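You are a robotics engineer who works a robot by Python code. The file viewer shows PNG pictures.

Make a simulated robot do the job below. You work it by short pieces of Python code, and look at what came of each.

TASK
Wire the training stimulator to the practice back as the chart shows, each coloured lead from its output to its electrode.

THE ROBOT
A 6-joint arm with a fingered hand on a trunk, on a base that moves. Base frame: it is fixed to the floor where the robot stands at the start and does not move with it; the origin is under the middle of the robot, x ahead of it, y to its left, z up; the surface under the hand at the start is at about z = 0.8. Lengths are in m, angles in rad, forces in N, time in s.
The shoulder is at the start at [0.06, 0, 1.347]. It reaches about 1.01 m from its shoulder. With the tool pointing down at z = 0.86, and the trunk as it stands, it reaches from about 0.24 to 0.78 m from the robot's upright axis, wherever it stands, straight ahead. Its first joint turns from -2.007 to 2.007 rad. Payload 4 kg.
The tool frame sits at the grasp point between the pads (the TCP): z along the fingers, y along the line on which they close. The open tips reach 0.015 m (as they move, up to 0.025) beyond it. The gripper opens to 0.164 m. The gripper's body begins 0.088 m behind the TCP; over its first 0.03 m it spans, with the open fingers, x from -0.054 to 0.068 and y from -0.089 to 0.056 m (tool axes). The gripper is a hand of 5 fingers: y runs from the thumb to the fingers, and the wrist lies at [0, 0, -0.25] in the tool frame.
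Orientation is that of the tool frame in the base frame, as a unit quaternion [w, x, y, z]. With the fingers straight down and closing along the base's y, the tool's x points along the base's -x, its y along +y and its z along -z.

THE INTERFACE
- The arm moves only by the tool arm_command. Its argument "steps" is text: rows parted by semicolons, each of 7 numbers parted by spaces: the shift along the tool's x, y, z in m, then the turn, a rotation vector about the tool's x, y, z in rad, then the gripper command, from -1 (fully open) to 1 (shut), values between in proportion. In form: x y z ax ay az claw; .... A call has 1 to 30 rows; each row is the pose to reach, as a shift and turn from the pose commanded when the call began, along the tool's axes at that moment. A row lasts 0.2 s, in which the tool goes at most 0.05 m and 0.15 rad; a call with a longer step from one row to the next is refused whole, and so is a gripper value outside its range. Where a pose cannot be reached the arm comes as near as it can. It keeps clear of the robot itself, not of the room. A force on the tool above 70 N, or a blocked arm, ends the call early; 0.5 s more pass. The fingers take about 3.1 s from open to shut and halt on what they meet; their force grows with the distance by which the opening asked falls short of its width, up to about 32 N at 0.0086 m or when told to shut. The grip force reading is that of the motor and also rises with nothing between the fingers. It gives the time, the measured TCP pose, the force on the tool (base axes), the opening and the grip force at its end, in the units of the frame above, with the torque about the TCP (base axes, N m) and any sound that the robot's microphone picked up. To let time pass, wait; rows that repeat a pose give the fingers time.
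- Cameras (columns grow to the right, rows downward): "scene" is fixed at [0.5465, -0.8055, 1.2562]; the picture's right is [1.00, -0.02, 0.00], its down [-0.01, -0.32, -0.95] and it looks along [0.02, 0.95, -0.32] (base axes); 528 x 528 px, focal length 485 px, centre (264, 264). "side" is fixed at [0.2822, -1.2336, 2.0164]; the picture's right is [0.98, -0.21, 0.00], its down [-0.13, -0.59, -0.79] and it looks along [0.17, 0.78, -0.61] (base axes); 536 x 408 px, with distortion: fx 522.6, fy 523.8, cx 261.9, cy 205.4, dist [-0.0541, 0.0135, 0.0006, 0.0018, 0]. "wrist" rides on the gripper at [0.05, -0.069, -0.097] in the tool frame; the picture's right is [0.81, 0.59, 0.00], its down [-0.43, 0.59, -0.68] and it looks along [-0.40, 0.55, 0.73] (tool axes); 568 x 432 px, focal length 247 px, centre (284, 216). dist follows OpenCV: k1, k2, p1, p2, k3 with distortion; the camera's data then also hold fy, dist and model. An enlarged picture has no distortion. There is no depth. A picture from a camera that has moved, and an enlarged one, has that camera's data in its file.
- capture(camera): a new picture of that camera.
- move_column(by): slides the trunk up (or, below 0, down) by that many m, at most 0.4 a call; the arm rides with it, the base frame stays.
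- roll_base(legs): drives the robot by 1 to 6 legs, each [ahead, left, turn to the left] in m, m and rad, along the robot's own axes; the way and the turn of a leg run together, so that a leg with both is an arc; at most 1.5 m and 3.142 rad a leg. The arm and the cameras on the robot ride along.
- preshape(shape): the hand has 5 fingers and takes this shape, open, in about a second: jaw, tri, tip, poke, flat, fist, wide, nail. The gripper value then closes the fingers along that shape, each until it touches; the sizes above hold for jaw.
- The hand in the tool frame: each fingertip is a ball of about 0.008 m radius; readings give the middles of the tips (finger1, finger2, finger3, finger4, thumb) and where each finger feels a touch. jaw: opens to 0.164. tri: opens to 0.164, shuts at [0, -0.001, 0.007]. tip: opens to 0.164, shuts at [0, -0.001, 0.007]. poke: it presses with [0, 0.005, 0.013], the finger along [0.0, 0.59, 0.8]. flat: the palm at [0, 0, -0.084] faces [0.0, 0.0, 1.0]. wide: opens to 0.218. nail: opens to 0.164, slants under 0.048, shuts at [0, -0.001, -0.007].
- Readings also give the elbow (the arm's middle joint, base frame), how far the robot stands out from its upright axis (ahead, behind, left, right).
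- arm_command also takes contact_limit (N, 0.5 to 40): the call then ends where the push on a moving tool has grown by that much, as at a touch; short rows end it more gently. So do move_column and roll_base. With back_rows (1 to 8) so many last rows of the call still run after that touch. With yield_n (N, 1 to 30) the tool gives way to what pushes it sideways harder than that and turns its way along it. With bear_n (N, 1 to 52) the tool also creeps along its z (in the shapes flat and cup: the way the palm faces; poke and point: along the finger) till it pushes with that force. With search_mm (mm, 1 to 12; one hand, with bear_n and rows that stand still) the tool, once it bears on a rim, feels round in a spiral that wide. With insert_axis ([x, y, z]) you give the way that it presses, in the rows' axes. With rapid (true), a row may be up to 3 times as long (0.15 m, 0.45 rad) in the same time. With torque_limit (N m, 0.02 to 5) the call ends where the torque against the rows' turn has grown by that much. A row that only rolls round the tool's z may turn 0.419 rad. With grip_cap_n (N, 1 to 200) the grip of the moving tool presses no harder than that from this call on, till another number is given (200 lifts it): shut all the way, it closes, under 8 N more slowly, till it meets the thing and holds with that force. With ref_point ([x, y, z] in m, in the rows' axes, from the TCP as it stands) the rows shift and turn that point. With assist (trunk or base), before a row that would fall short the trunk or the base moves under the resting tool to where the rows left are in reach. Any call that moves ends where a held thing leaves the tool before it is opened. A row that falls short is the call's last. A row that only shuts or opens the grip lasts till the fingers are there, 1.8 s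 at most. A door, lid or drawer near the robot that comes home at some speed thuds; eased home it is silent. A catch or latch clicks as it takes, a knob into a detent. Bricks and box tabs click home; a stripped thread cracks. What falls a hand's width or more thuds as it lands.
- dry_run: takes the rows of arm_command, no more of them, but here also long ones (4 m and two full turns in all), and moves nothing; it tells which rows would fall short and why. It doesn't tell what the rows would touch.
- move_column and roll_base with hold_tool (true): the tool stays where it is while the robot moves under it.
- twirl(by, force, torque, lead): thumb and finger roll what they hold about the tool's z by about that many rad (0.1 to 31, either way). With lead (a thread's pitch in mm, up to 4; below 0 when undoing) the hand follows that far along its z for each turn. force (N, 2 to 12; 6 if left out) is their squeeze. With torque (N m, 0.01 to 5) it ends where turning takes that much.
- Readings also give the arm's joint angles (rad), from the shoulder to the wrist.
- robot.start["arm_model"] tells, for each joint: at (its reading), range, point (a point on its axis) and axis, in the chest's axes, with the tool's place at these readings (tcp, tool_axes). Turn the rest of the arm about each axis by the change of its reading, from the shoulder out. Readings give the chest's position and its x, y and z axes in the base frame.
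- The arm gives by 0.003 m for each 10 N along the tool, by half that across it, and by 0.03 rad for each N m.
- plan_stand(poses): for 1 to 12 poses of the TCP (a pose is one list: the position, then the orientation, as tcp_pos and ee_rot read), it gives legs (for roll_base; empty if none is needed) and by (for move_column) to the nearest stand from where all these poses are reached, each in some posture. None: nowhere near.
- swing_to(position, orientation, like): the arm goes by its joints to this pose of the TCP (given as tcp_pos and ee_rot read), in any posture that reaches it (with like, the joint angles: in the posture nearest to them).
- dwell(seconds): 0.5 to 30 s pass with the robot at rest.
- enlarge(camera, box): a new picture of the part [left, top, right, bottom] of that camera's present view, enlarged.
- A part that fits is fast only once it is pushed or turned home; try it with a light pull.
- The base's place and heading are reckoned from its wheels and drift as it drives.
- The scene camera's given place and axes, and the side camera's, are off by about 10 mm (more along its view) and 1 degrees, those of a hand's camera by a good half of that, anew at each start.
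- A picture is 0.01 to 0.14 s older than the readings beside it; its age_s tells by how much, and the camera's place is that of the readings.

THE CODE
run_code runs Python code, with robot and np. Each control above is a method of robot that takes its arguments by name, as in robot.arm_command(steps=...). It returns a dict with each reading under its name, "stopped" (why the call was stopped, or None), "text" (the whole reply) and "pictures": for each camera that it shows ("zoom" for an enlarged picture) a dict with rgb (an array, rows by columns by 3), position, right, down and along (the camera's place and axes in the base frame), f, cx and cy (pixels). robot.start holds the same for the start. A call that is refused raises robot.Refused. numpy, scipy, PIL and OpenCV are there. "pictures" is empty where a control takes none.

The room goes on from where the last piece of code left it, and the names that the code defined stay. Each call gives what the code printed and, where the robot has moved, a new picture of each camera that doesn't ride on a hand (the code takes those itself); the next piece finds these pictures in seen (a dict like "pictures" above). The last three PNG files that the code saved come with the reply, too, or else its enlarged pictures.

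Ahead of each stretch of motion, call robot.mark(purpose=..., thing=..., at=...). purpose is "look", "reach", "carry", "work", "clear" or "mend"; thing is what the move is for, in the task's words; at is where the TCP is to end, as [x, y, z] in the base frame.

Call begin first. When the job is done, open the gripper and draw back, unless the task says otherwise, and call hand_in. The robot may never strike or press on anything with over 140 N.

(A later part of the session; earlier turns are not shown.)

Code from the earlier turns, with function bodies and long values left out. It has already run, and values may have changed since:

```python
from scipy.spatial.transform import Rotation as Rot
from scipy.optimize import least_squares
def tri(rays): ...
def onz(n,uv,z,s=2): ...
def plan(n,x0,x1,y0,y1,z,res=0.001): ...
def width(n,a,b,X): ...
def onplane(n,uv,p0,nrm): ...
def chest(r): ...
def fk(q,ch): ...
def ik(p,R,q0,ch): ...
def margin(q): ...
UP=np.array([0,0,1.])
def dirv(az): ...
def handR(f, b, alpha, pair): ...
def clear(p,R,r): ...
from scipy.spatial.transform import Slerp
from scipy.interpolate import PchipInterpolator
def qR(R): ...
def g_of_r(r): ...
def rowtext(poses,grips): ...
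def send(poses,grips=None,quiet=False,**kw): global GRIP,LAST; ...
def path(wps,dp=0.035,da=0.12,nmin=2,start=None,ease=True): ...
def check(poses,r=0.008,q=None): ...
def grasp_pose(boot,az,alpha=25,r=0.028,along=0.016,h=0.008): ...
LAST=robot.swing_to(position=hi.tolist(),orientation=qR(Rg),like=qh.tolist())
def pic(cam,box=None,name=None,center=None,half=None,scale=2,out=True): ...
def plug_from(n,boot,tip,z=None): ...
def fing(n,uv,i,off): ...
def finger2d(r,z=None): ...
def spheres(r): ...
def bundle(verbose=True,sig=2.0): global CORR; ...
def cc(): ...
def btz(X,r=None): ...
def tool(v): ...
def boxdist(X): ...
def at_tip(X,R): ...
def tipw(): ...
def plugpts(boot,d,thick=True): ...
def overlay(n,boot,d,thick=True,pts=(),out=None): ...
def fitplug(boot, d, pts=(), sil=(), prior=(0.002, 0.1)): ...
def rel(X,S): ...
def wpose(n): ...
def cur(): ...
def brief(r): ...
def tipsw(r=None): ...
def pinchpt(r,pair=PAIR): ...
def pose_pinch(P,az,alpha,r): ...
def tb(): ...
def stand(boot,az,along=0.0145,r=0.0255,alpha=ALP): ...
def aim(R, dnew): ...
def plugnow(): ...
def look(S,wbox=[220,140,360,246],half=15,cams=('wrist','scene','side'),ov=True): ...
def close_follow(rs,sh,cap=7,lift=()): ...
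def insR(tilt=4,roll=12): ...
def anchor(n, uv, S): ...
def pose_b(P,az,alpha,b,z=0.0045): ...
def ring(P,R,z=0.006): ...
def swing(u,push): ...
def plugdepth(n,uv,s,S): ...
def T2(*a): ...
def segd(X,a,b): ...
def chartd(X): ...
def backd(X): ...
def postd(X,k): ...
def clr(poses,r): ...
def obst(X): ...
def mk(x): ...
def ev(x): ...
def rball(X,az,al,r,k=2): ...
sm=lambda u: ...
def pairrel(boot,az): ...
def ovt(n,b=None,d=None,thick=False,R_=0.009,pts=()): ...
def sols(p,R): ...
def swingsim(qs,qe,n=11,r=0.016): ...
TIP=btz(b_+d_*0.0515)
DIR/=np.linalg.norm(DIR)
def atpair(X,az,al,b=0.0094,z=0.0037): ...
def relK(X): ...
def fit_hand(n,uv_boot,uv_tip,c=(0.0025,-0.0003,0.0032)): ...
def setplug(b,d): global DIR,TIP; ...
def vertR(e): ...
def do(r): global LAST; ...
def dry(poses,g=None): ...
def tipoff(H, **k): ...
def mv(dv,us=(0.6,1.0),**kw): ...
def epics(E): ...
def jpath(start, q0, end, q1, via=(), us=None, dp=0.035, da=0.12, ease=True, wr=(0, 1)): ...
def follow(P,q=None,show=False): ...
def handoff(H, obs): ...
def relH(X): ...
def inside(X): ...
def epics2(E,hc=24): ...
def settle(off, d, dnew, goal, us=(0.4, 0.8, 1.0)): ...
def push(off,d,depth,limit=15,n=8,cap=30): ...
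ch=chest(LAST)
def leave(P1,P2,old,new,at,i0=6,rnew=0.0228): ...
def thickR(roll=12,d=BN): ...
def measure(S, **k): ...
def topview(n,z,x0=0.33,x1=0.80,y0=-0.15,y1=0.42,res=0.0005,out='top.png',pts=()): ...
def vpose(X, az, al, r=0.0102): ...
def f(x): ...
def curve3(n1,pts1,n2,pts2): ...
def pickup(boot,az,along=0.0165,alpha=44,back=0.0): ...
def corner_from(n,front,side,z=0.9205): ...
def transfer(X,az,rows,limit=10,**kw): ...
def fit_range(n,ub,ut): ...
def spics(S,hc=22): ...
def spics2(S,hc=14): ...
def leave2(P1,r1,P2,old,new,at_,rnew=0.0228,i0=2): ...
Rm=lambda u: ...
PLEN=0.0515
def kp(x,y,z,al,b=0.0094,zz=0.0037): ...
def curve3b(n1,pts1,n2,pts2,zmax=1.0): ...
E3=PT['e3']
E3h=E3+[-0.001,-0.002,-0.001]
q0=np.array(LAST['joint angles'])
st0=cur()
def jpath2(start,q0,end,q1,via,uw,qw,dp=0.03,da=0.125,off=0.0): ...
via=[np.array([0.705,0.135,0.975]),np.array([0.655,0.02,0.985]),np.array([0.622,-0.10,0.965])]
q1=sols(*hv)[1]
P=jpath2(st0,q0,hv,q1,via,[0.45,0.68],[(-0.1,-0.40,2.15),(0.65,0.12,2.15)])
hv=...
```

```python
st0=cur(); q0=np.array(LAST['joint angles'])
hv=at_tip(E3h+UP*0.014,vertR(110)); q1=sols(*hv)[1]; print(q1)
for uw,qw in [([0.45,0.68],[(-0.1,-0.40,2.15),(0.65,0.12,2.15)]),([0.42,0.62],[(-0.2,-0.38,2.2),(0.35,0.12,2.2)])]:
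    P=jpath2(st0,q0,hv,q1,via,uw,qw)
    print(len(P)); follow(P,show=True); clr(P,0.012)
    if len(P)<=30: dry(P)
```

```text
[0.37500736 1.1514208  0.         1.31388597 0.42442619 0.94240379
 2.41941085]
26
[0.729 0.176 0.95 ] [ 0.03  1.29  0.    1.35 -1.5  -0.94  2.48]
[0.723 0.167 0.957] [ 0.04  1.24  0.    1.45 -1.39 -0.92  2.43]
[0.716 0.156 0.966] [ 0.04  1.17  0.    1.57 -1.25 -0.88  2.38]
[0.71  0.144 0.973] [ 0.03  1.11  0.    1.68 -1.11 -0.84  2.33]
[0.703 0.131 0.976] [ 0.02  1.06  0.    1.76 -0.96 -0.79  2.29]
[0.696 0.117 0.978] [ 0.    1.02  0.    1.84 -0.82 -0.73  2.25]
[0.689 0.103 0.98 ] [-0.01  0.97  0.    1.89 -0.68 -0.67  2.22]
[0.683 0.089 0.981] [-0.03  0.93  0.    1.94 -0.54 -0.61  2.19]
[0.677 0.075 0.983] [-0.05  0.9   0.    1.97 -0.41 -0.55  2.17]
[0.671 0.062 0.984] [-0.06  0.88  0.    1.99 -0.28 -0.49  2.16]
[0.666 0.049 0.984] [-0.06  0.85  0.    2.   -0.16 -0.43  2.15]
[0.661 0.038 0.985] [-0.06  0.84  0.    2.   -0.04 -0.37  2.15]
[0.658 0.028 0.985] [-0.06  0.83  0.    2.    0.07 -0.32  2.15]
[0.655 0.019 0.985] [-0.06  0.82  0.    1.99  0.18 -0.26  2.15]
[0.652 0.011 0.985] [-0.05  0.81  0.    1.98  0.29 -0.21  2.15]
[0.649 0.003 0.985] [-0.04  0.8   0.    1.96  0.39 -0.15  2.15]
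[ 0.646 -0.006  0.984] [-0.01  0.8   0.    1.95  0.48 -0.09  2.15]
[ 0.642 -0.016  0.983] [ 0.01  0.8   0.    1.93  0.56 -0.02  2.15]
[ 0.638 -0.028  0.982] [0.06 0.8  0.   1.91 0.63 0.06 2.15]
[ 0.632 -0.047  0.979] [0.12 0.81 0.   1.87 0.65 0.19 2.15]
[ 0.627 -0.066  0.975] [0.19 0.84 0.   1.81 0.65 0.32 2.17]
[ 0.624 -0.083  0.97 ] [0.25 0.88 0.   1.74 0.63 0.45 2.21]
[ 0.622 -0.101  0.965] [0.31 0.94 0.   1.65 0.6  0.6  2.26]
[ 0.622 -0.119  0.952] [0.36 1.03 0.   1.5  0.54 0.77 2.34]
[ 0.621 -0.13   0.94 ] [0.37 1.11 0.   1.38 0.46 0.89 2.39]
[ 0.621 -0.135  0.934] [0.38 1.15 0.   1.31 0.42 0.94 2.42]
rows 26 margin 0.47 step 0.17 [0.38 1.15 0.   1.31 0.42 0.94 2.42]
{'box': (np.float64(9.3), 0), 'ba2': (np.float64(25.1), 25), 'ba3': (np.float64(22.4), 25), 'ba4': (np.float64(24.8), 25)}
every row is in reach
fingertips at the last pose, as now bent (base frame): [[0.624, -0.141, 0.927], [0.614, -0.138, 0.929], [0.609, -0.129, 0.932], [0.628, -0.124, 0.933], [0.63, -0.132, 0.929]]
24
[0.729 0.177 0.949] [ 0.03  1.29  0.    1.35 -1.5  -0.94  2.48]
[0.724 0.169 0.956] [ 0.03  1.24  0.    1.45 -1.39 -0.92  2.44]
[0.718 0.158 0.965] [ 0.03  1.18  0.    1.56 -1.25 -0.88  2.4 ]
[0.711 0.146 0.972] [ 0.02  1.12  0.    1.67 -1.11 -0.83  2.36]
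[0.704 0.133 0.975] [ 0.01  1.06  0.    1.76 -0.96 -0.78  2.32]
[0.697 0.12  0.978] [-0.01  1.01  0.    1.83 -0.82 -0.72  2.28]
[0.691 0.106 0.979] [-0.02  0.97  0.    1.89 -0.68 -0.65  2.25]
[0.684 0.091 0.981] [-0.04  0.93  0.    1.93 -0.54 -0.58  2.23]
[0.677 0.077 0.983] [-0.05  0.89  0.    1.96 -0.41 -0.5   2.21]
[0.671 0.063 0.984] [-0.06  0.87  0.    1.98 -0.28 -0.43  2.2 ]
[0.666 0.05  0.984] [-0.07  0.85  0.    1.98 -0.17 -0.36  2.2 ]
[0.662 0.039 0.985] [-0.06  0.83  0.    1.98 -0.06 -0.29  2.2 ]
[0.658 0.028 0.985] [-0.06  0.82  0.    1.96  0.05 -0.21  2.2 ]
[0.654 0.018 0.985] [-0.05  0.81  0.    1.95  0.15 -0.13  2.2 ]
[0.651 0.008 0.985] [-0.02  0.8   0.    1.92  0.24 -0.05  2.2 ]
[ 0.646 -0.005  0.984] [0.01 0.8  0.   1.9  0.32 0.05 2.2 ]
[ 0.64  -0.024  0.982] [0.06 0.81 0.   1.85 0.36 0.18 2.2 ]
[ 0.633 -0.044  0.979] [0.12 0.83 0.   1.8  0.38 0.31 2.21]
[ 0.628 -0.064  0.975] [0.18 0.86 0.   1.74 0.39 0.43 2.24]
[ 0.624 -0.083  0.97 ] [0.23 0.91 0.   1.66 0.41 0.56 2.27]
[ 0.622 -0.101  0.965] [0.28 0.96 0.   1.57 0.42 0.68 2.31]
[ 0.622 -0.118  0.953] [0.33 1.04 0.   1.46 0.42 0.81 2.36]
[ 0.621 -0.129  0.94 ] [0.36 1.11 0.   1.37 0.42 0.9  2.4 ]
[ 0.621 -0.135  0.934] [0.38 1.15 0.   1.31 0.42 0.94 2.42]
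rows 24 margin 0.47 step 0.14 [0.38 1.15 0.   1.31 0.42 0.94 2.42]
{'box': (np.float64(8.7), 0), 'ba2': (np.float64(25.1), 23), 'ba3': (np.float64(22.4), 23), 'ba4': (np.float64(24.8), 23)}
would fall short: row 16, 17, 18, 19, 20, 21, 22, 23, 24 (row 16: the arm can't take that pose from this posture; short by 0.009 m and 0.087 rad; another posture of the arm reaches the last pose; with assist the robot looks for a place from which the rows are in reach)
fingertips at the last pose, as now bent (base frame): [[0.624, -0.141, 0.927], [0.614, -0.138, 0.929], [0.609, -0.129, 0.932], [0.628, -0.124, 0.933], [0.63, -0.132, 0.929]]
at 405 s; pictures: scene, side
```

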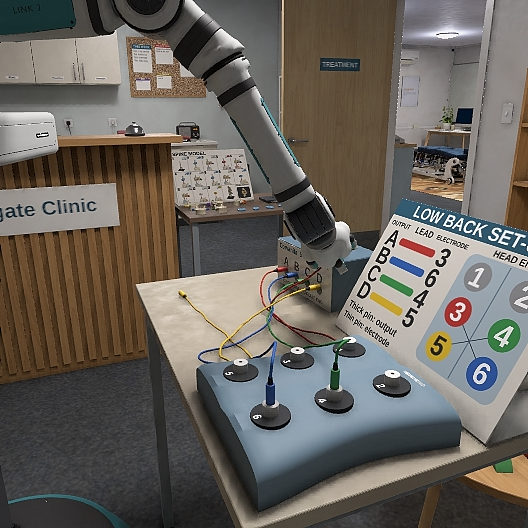

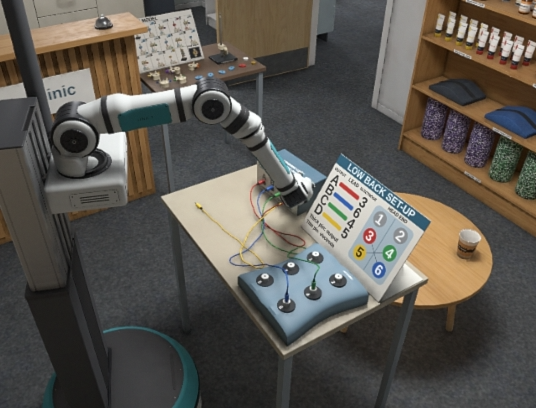

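```python
P=jpath2(st0,q0,hv,q1,via,[0.45,0.68],[(-0.1,-0.40,2.15),(0.65,0.12,2.15)])
tp=np.array([p+R@TIP for p,R in P]); print(np.round(tp[::2],3))
ok=tp[:-3,2].min()>0.915
print(ok)
if ok:
    robot.mark(purpose='carry',thing="red lead's thin plug",at=np.round(hv[0],3).tolist())
    send(P); tb()
    epics2(E3)
```

```text
[[ 0.737  0.199  0.923]
 [ 0.728  0.177  0.939]
 [ 0.717  0.148  0.948]
 [ 0.705  0.116  0.95 ]
 [ 0.691  0.084  0.951]
 [ 0.679  0.056  0.951]
 [ 0.669  0.034  0.951]
 [ 0.662  0.017  0.951]
 [ 0.655  0.002  0.95 ]
 [ 0.646 -0.017  0.948]
 [ 0.632 -0.05   0.943]
 [ 0.624 -0.08   0.935]
 [ 0.618 -0.106  0.913]]
True
stopped: None {'time': 411.7, 'tcp_pos': [0.6207, -0.134, 0.9321], 'ft_force': [0.2, 1.0, -0.7], 'finger_gap': 0.0174, 'grip_force': 16.9, 'joint angles': [0.384, 1.15, 0.0, 1.319, 0.433, 0.941, 2.407]}
  tips [[0.008, -0.0021, 0.0018], [0.0051, 0.0075, 0.0015], [-0.0051, 0.0108, 0.005], [-0.0092, -0.0077, 0.003], [-0.0005, -0.0104, 0.0029]] {'touch': [None, [0.0045, 0.0038, 0.0027], [-0.004, 0.0071, 0.0035], [-0.0062, -0.0053, 0.0029], None]}
tips btz [[-8.3, 0.5, 1.8], [-2.5, 8.7, 1.5], [8.2, 8.7, 5.0], [6.4, -10.2, 3.0], [-2.7, -10.0, 2.9]]
touch btz [None, [-3.1, 5.0, 2.7], [6.0, 5.5, 3.5], [4.3, -7.0, 2.9], None]
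W293 C294 S295
W293 tip [540. 331.] hole [555. 239.]
C294 tip [522. 598.] hole [517. 728.]
S295 tip [545. 418.] hole [534. 485.]
at 412 s; pictures: scene, side, W293.png, C294.png, S295.png
```

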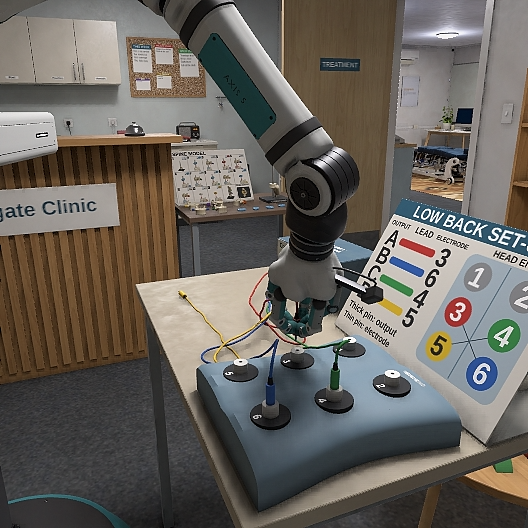

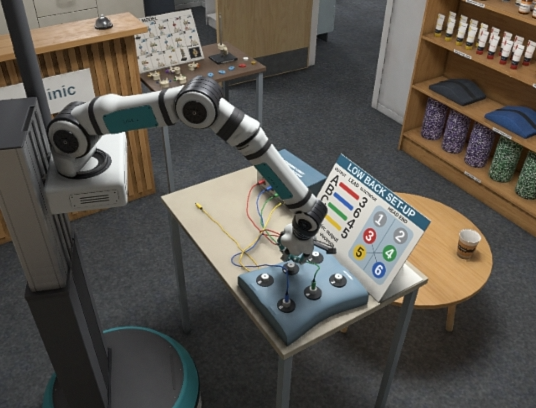

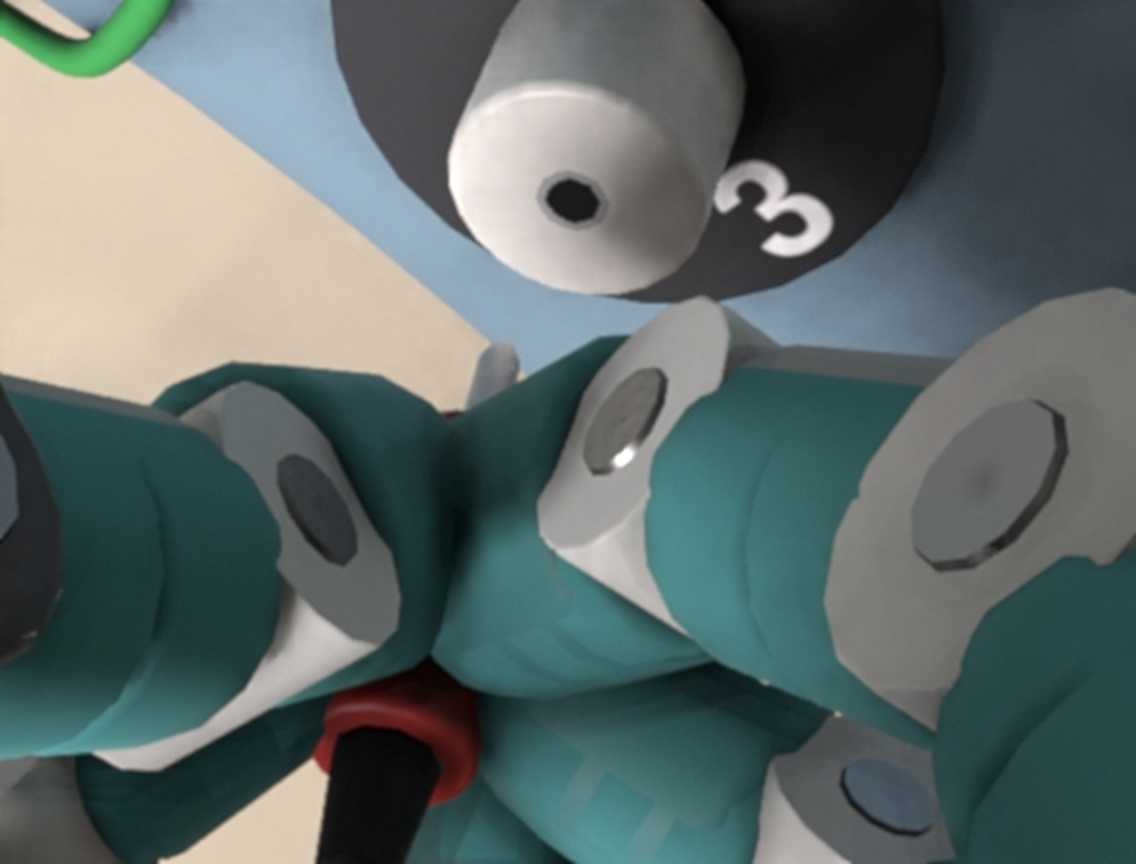

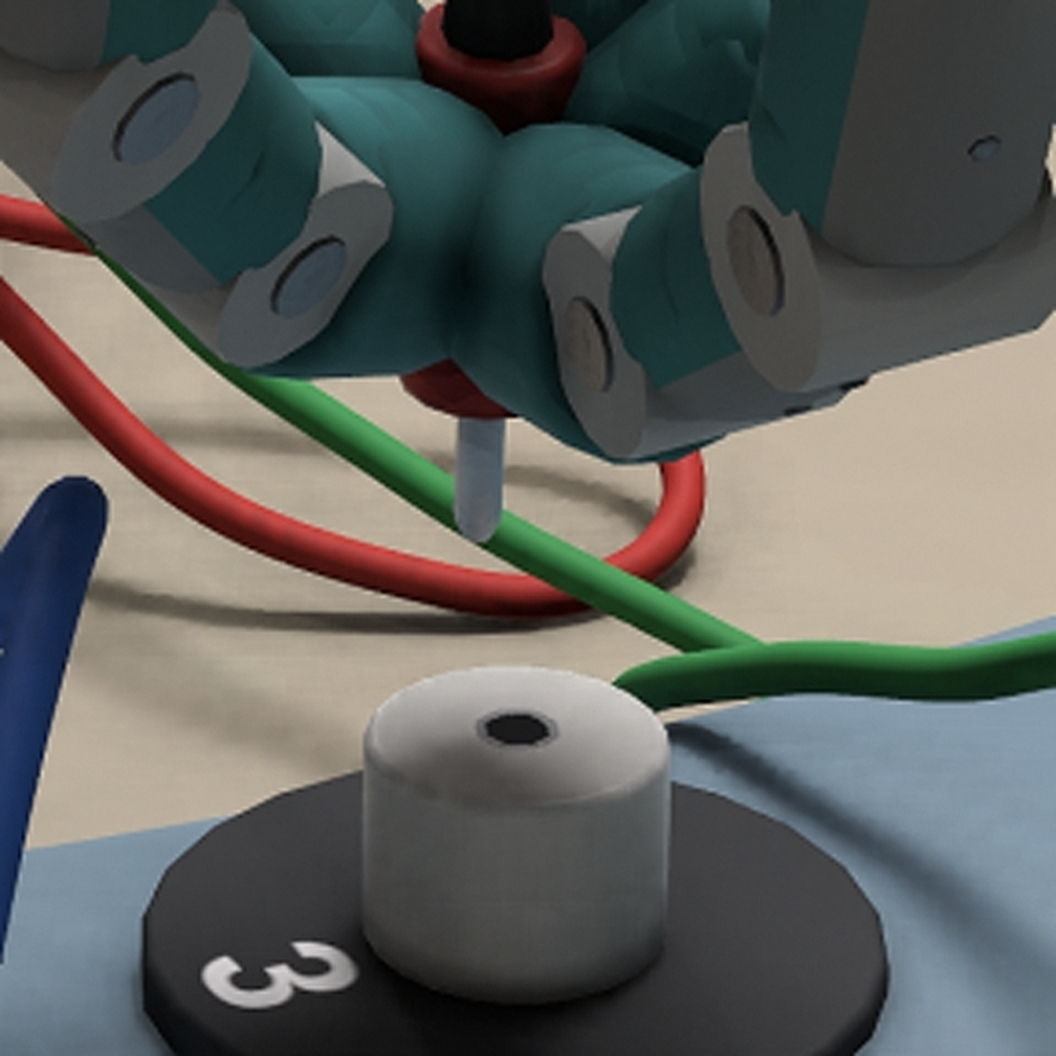

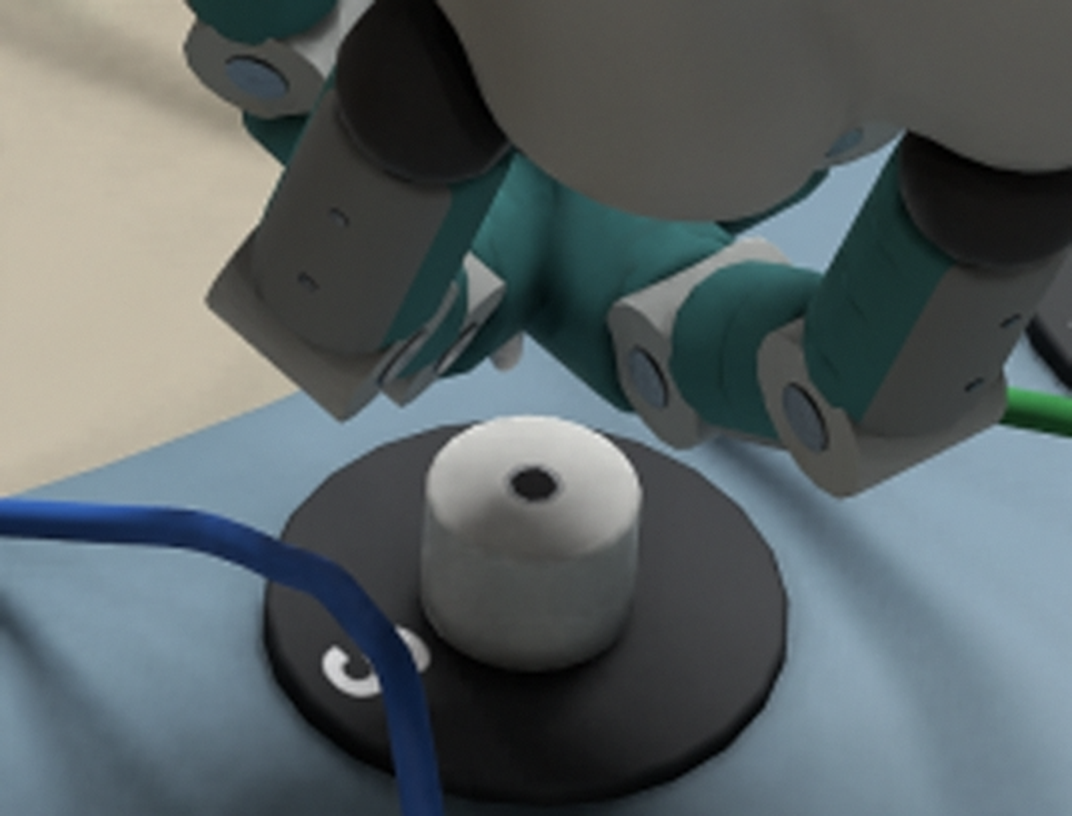

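```python
TIP_old,DIR_old=TIP.copy(),DIR.copy()
o3=tipoff(E3,W293=((572,200),(502,345)),C294=((517,728),(478,541)),S295=((533,484),(507,369)))
r=measure(E3,W293=((572,200),(502,345),(386,750)),C294=((517,728),(478,541),(499,36)))
print(o3,r); print(TIP,DIR, TIP_old,DIR_old)
```

```text
anchor [-1.5  2.   2.4]
anchor [-0.  0. -0.]
anchor [ 0.1 -0.1 -0. ]
tip-hole [-2.46  4.2  12.79] [('W293', [2.0, -2.0]), ('C294', [2.0, -1.0]), ('S295', [-2.0, -2.0])]
anchor [ 0. -0. -0.]
anchor [ 0. -0.  0.]
W293 tip res [ 0. -1.] boot res [ 0. -0.]
C294 tip res [-1. -1.] boot res [-0. -0.]
TIP [-0.0045  0.0019  0.0358] DIR [-0.293  0.049  0.955] alpha 17.0
len 0.0415 off [-2.62  4.52 12.65] BN,bt,z [-0.4  -5.21 12.65] az 95.5 el -83.9
[-0.0024645   0.0041992   0.01279106] (array([-0.00261578,  0.00451914,  0.01265435]), array([-0.01021342,  0.10659448, -0.99425012]))
[-0.00452423  0.00190036  0.03577827] [-0.29270369  0.0492949   0.95493171] [-0.01165909  0.00184385  0.03406984] [-0.38869182  0.07147869  0.91859102]
at 412 s; pictures: none, as the robot has not moved
```

```python
off,d=r
print('tipw',tipw(),'meas',E3+off,'E3h',E3h, 'E3',E3)
p,R=cur(); print('tool coords of measured tip',R.T@(E3+off-p), R.T@(E3h+off-p))
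print(plugnow())
import dis
dis.dis(measure)
```

```text
BINARY_SUBSCR
                POP_JUMP_IF_NOT_NONE     2 (to L18)
                LOAD_CONST               0 (None)
                JUMP_FORWARD            31 (to L19)
       L18:     LOAD_GLOBAL             11 (prj + NULL)
                LOAD_FAST_LOAD_FAST     37 (n, t)
                CALL                     2
                LOAD_FAST                3 (v)
                LOAD_CONST               2 (1)
                BINARY_SUBSCR
                BINARY_OP               10 (-)
                LOAD_ATTR               13 (round + NULL|self)
                LOAD_CONST               1 (0)
                CALL                     1
       L19:     LOAD_CONST               5 ('boot res')
                LOAD_FAST                3 (v)
                LOAD_CONST               3 (2)
                BINARY_SUBSCR
                POP_JUMP_IF_NOT_NONE     2 (to L20)
                LOAD_CONST               0 (None)
                JUMP_FORWARD            31 (to L21)
       L20:     LOAD_GLOBAL             11 (prj + NULL)
                LOAD_FAST_LOAD_FAST     38 (n, b)
                CALL                     2
                LOAD_FAST                3 (v)
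                LOAD_CONST               3 (2)
                BINARY_SUBSCR
                BINARY_OP               10 (-)
                LOAD_ATTR               13 (round + NULL|self)
                LOAD_CONST               1 (0)
                CALL                     1
       L21:     CALL                     5
                POP_TOP
                JUMP_BACKWARD           98 (to L17)
       L22:     END_FOR
                POP_TOP

   6            LOAD_FAST_LOAD_FAST     86 (t, b)
                BINARY_OP               10 (-)
                STORE_FAST               7 (d)
                LOAD_GLOBAL             14 (np)
                LOAD_ATTR               16 (linalg)
                LOAD_ATTR               19 (norm + NULL|self)
                LOAD_FAST                7 (d)
                CALL                     1
                STORE_FAST_LOAD_FAST   135 (L, d)
                LOAD_FAST                8 (L)
                BINARY_OP               24 (/=)
                STORE_FAST_LOAD_FAST   113 (d, k)
                GET_ITER
                LOAD_FAST_AND_CLEAR      2 (n)
                SWAP                     2
       L23:     BUILD_LIST               0
                SWAP                     2
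                GET_ITER
       L24:     FOR_ITER                15 (to L27)
                STORE_FAST_LOAD_FAST    34 (n, n)
                LOAD_CONST               1 (0)
                BINARY_SUBSCR
                LOAD_CONST               6 ('W')
                COMPARE_OP              88 (bool(==))
       L25:     POP_JUMP_IF_TRUE         2 (to L26)
                JUMP_BACKWARD           13 (to L24)
       L26:     LOAD_FAST                2 (n)
                LIST_APPEND              2
                JUMP_BACKWARD           17 (to L24)
       L27:     END_FOR
                POP_TOP
       L28:     SWAP                     2
                STORE_FAST               2 (n)
                LOAD_CONST               1 (0)
                BINARY_SUBSCR
                STORE_FAST               9 (w)

   7            LOAD_GLOBAL             21 (setplug + NULL)
                LOAD_FAST_LOAD_FAST     84 (t, sh)
                LOAD_FAST                9 (w)
                BINARY_SUBSCR
                BINARY_OP               10 (-)
                LOAD_FAST                7 (d)
                LOAD_GLOBAL             22 (PLEN)
                BINARY_OP                5 (*)
                BINARY_OP               10 (-)
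                LOAD_FAST                7 (d)
                CALL                     2
                POP_TOP

   8            LOAD_GLOBAL              9 (print + NULL)
                LOAD_CONST               7 ('len %.4f')
                LOAD_FAST                8 (L)
                BINARY_OP                6 (%)
                LOAD_CONST               8 ('off')
                LOAD_FAST_LOAD_FAST     80 (t, S)
                BINARY_OP               10 (-)
                LOAD_CONST               9 (1000.0)
                BINARY_OP                5 (*)
                LOAD_ATTR               13 (round + NULL|self)
                LOAD_CONST               3 (2)
                CALL                     1
                LOAD_CONST              10 ('BN,bt,z')
                LOAD_GLOBAL             14 (np)
                LOAD_ATTR               25 (array + NULL|self)
                LOAD_FAST_LOAD_FAST     80 (t, S)
                BINARY_OP               10 (-)
                LOAD_GLOBAL             26 (BN)
                BINARY_OP                4 (@)
                LOAD_FAST_LOAD_FAST     80 (t, S)
                BINARY_OP               10 (-)
                LOAD_GLOBAL             28 (bt)
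                BINARY_OP                4 (@)
                LOAD_FAST_LOAD_FAST     80 (t, S)
                BINARY_OP               10 (-)
                LOAD_CONST               3 (2)
                BINARY_SUBSCR
                BUILD_LIST               3
                CALL                     1
                LOAD_CONST               9 (1000.0)
                BINARY_OP                5 (*)
                LOAD_ATTR               13 (round + NULL|self)
                LOAD_CONST               3 (2)
                CALL                     1
                LOAD_CONST              11 ('az %.1f el %.1f')
                LOAD_GLOBAL             14 (np)
                LOAD_ATTR               31 (degrees + NULL|self)
                LOAD_GLOBAL             14 (np)
                LOAD_ATTR               33 (arctan2 + NULL|self)
                LOAD_FAST                7 (d)
                LOAD_CONST               2 (1)
                BINARY_SUBSCR
                LOAD_FAST                7 (d)
                LOAD_CONST               1 (0)
                BINARY_SUBSCR
                CALL                     2
                CALL                     1
                LOAD_GLOBAL             14 (np)
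                LOAD_ATTR               31 (degrees + NULL|self)
                LOAD_GLOBAL             14 (np)
                LOAD_ATTR               35 (arcsin + NULL|self)
                LOAD_FAST                7 (d)
                LOAD_CONST               3 (2)
                BINARY_SUBSCR
                CALL                     1
                CALL                     1
                BUILD_TUPLE              2
                BINARY_OP                6 (%)
                CALL                     6
                POP_TOP

   9            LOAD_FAST_LOAD_FAST     80 (t, S)
                BINARY_OP               10 (-)
                LOAD_FAST                7 (d)
                BUILD_TUPLE              2
                RETURN_VALUE

  --   L29:     SWAP                     2
                POP_TOP

   3            SWAP                     3
                STORE_FAST               3 (v)
                STORE_FAST               2 (n)
                RERAISE                  0

  --   L30:     SWAP                     2
                POP_TOP

   4            SWAP                     3
                STORE_FAST               3 (v)
                STORE_FAST               2 (n)
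                RERAISE                  0

  --   L31:     SWAP                     2
                POP_TOP

   4            SWAP                     3
                STORE_FAST               3 (v)
                STORE_FAST               2 (n)
                RERAISE                  0

  --   L32:     SWAP                     2
                POP_TOP

   6            SWAP                     2
                STORE_FAST               2 (n)
                RERAISE                  0
ExceptionTable:
  L1 to L4 -> L29 [3]
  L5 to L7 -> L30 [5]
  L8 to L10 -> L30 [5]
  L11 to L13 -> L31 [5]
  L14 to L16 -> L31 [5]
  L23 to L25 -> L32 [2]
  L26 to L28 -> L32 [2]
at 412 s; pictures: none, as the robot has not moved
```

```python
off=(off+o3)/2
setplug(E3+off-np.array([-0.0015,0.002,0.0024])-d*PLEN,d)
robot.mark(purpose='carry',thing="red lead's thin plug",at=np.round(cur()[0]+np.array([0.003,-0.008,-0.010]),3).tolist())
settle(off,d,-UP,np.array([0,0,0.003])); tb()
epics2(E3)
```

```text
TIP [-0.0078  0.0013  0.037 ] DIR [-0.293  0.049  0.955] alpha 17.0
stopped: None {'time': 412.9, 'tcp_pos': [0.6234, -0.1336, 0.9245], 'ft_force': [-0.5, 0.7, -0.2], 'finger_gap': 0.0176, 'grip_force': 18.8, 'joint angles': [0.346, 1.133, 0.0, 1.356, 0.344, 0.848, 2.494]}
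  tips [[0.008, -0.0021, 0.0018], [0.0051, 0.0075, 0.0015], [-0.0051, 0.0108, 0.005], [-0.0092, -0.0077, 0.003], [-0.0005, -0.0104, 0.0029]] {'touch': [None, [0.0037, 0.0044, 0.0035], [-0.0044, 0.0072, 0.0024], [-0.0062, -0.0056, 0.0027], None]}
tips btz [[-8.3, 0.5, 1.8], [-2.5, 8.7, 1.5], [8.2, 8.7, 5.0], [6.4, -10.2, 3.0], [-2.7, -10.0, 2.9]]
touch btz [None, [-2.2, 5.3, 3.5], [6.4, 5.5, 2.4], [4.2, -7.2, 2.7], None]
W296 C297 S298
W296 tip [504. 343.] hole [499. 356.]
C297 tip [533. 736.] hole [517. 728.]
S298 tip [547. 491.] hole [534. 485.]
at 413 s; pictures: scene, side, W296.png, C297.png, S298.png
```

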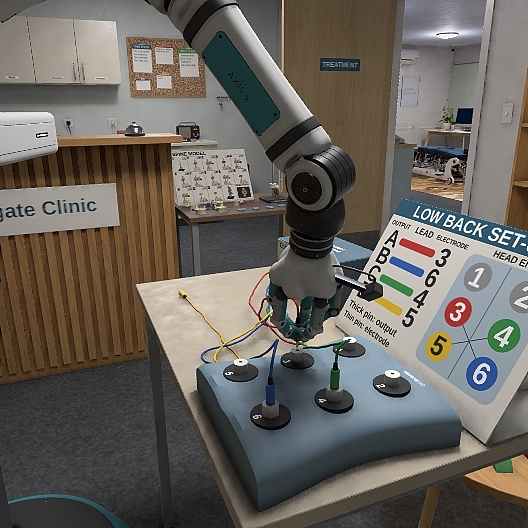

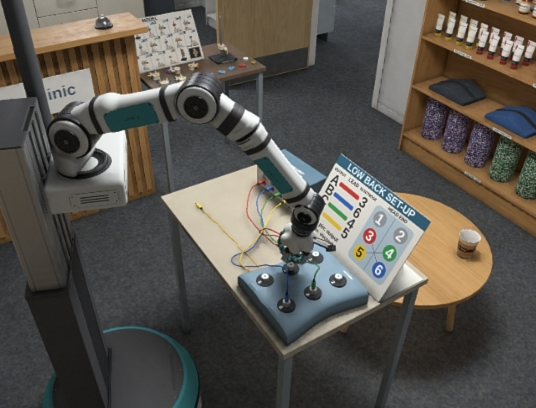

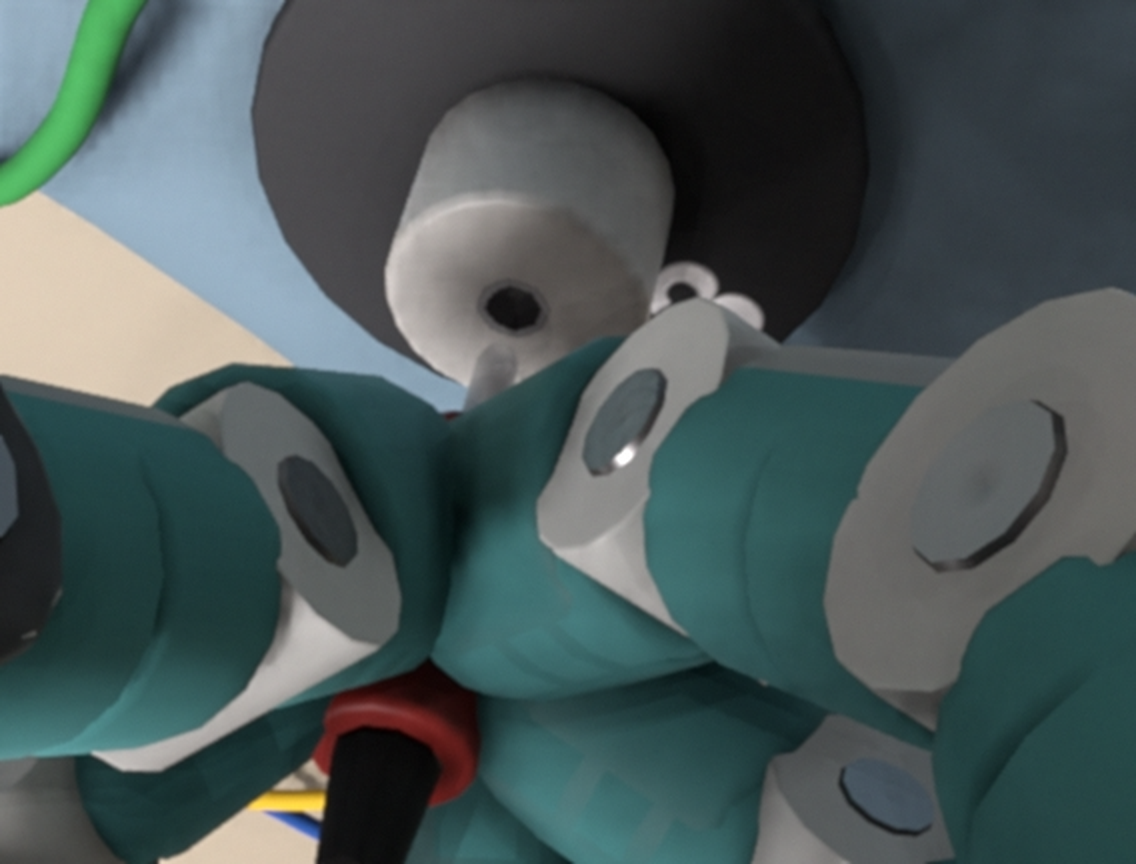

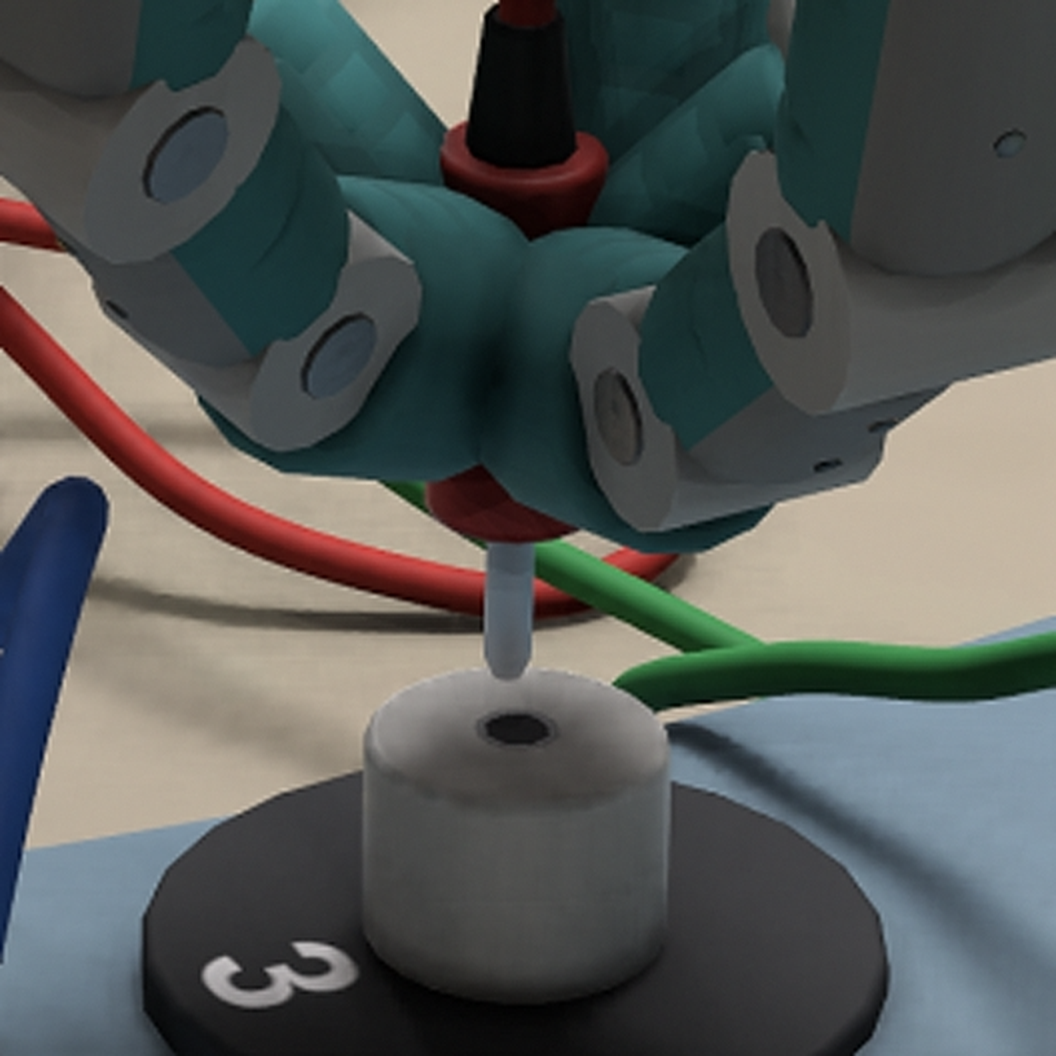

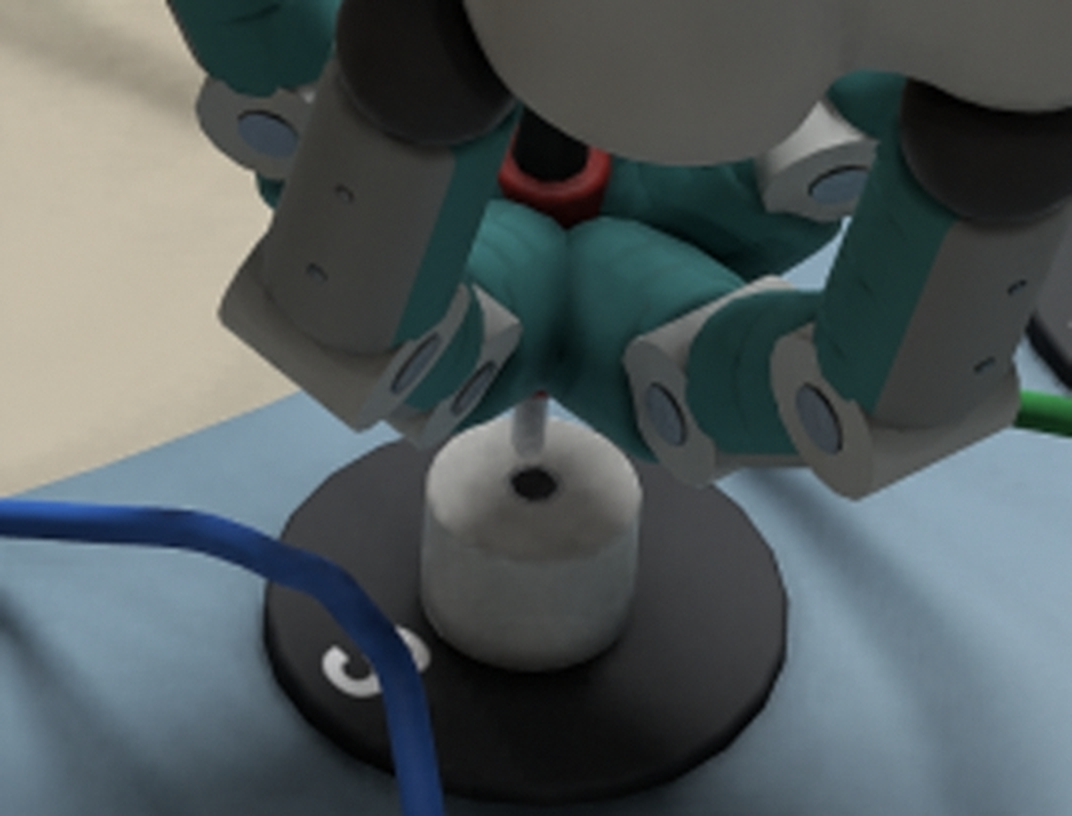

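```python
r=measure(E3,W296=((513,308),(502,345),(386,750)),C297=((517,728),(508,680),(524,156)),S298=((533,484),(526,458),(553,163)))
off,d=r
dis.dis(push)
```

```text
anchor [-2.1  2.1  2.7]
anchor [-0.  0. -0.]
anchor [ 0.1 -0.1 -0. ]
W296 tip res [ 1. -1.] boot res [ 3. -3.]
C297 tip res [-1.  1.] boot res [1. 0.]
S298 tip res [ 0. -2.] boot res [-1. -3.]
TIP [-0.008   0.001   0.0362] DIR [-0.283  0.052  0.958] alpha 16.5
len 0.0412 off [-0.69  0.66  3.38] BN,bt,z [-0.34 -0.89  3.38] az 141.3 el -89.1
   2           RESUME                   0

   3           LOAD_GLOBAL              1 (cur + NULL)
               CALL                     0
               UNPACK_SEQUENCE          2
               STORE_FAST_STORE_FAST  103 (p, R)
               LOAD_FAST_LOAD_FAST      1 (off, d)
               LOAD_FAST_LOAD_FAST      1 (off, d)
               BINARY_OP                4 (@)
               BINARY_OP                5 (*)
               BINARY_OP               10 (-)
               UNARY_NEGATIVE
               STORE_FAST_LOAD_FAST   130 (lat, depth)
               LOAD_FAST_LOAD_FAST      1 (off, d)
               BINARY_OP                4 (@)
               BINARY_OP               10 (-)
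               STORE_FAST               9 (L)

   4           LOAD_GLOBAL              2 (np)
               LOAD_ATTR                4 (r_)
               LOAD_CONST               1 (0.06)
               LOAD_GLOBAL              2 (np)
               LOAD_ATTR                7 (linspace + NULL|self)
               LOAD_CONST               2 (0)
               LOAD_CONST               3 (1)
               LOAD_FAST                4 (n)
               LOAD_CONST               3 (1)
               BINARY_OP                0 (+)
               CALL                     3
               LOAD_CONST               3 (1)
               LOAD_CONST               0 (None)
               BINARY_SLICE
               BUILD_TUPLE              2
               BINARY_SUBSCR
               GET_ITER
               LOAD_FAST_AND_CLEAR     10 (u)
               SWAP                     2
       L1:     BUILD_LIST               0
               SWAP                     2
               GET_ITER
       L2:     FOR_ITER                17 (to L3)
               STORE_FAST_LOAD_FAST   166 (u, p)
               LOAD_FAST                8 (lat)
               BINARY_OP                0 (+)
               LOAD_FAST_LOAD_FAST     25 (d, L)
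               BINARY_OP                5 (*)
               LOAD_FAST               10 (u)
               BINARY_OP                5 (*)
               BINARY_OP                0 (+)
               LOAD_FAST                7 (R)
               BUILD_TUPLE              2
               LIST_APPEND              2
               JUMP_BACKWARD           19 (to L2)
       L3:     END_FOR
               POP_TOP
       L4:     STORE_FAST              11 (ps)
               STORE_FAST              10 (u)

   5           LOAD_GLOBAL              9 (send + NULL)
               LOAD_FAST               11 (ps)
               LOAD_CONST               4 (1.0)
               LOAD_FAST_LOAD_FAST     53 (limit, cap)
               LOAD_CONST               5 (('contact_limit', 'grip_cap_n'))
               CALL_KW                  4
               POP_TOP
               LOAD_GLOBAL             11 (tb + NULL)
               CALL                     0
               POP_TOP
               RETURN_CONST             0 (None)

  --   L5:     SWAP                     2
               POP_TOP

   4           SWAP                     2
               STORE_FAST              10 (u)
               RERAISE                  0
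ExceptionTable:
  L1 to L4 -> L5 [2]
at 413 s; pictures: none, as the robot has not moved
```

```python
robot.mark(purpose='work',thing="red lead's thin plug",at=np.round(cur()[0]-UP*0.018,3).tolist())
push(off,-UP,0.0205)
print(LAST.get('heard'), LAST['text'][:600])
epics2(E3)
```

```text
stopped: stopped in row 9: the force on the tool changed by as much as was asked; the commanded pose now lies on the row's line, as far along as the tool got {'time': 415.7, 'tcp_pos': [0.6242, -0.1352, 0.9065], 'ft_force': [-1.2, 0.5, 1.3], 'finger_gap': 0.018, 'grip_force': 29.3, 'joint angles': [0.346, 1.18, 0.0, 1.318, 0.344, 0.841, 2.491]}
  tips [[0.007, -0.0016, 0.0024], [0.0041, 0.0073, 0.0018], [-0.005, 0.0117, 0.0026], [-0.0083, -0.0078, 0.0027], [-0.0004, -0.0088, 0.002]] {'touch': [None, [0.0027, 0.0049, 0.0026], [-0.0038, 0.0076, 0.0025], [-0.0062, -0.0062, 0.0035], [-0.0001, -0.0055, 0.0027]], 'heard': 'snap'}
tips btz [[-7.2, 0.6, 2.4], [-1.6, 8.2, 1.8], [8.4, 9.6, 2.6], [5.5, -10.0, 2.7], [-2.3, -8.5, 2.0]]
touch btz [None, [-1.1, 5.5, 2.6], [6.0, 6.1, 2.5], [4.0, -7.8, 3.5], [-1.6, -5.3, 2.7]]
snap time: 415.7
tcp_pos: [0.6242, -0.1352, 0.9065]
ee_rot: [-0.083, 0.716, -0.682, -0.125]
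ft_force: [-1.2, 0.5, 1.3]
wrist_torque: [-0.02, 0.05, 0.02]
finger_gap: 0.018
grip_force: 29.3
shape: jaw
fingertips: [[0.007, -0.0016, 0.0024], [0.0041, 0.0073, 0.0018], [-0.005, 0.0117, 0.0026], [-0.0083, -0.0078, 0.0027], [-0.0004, -0.0088, 0.002]]
touch: [-, [0.0027, 0.0049, 0.0026], [-0.0038, 0.0076, 0.0025], [-0.0062, -0.0062, 0.0035], [-0.0001, -0.0055, 0.0027]]
joint angles: [0.346, 1.18, 0.0, 1.318, 0.344, 0.841, 2.491]
elbow: [0.3784, -0.1148, 1.4459]
joints allow a turn about the tool's z of: [0.
W299 C300 S301
W299 tip [503. 344.] hole [454. 524.]
C300 tip [550. 954.] hole [517. 728.]
S301 tip [555. 616.] hole [534. 485.]
at 416 s; pictures: scene, side, W299.png, C300.png, S301.png
```

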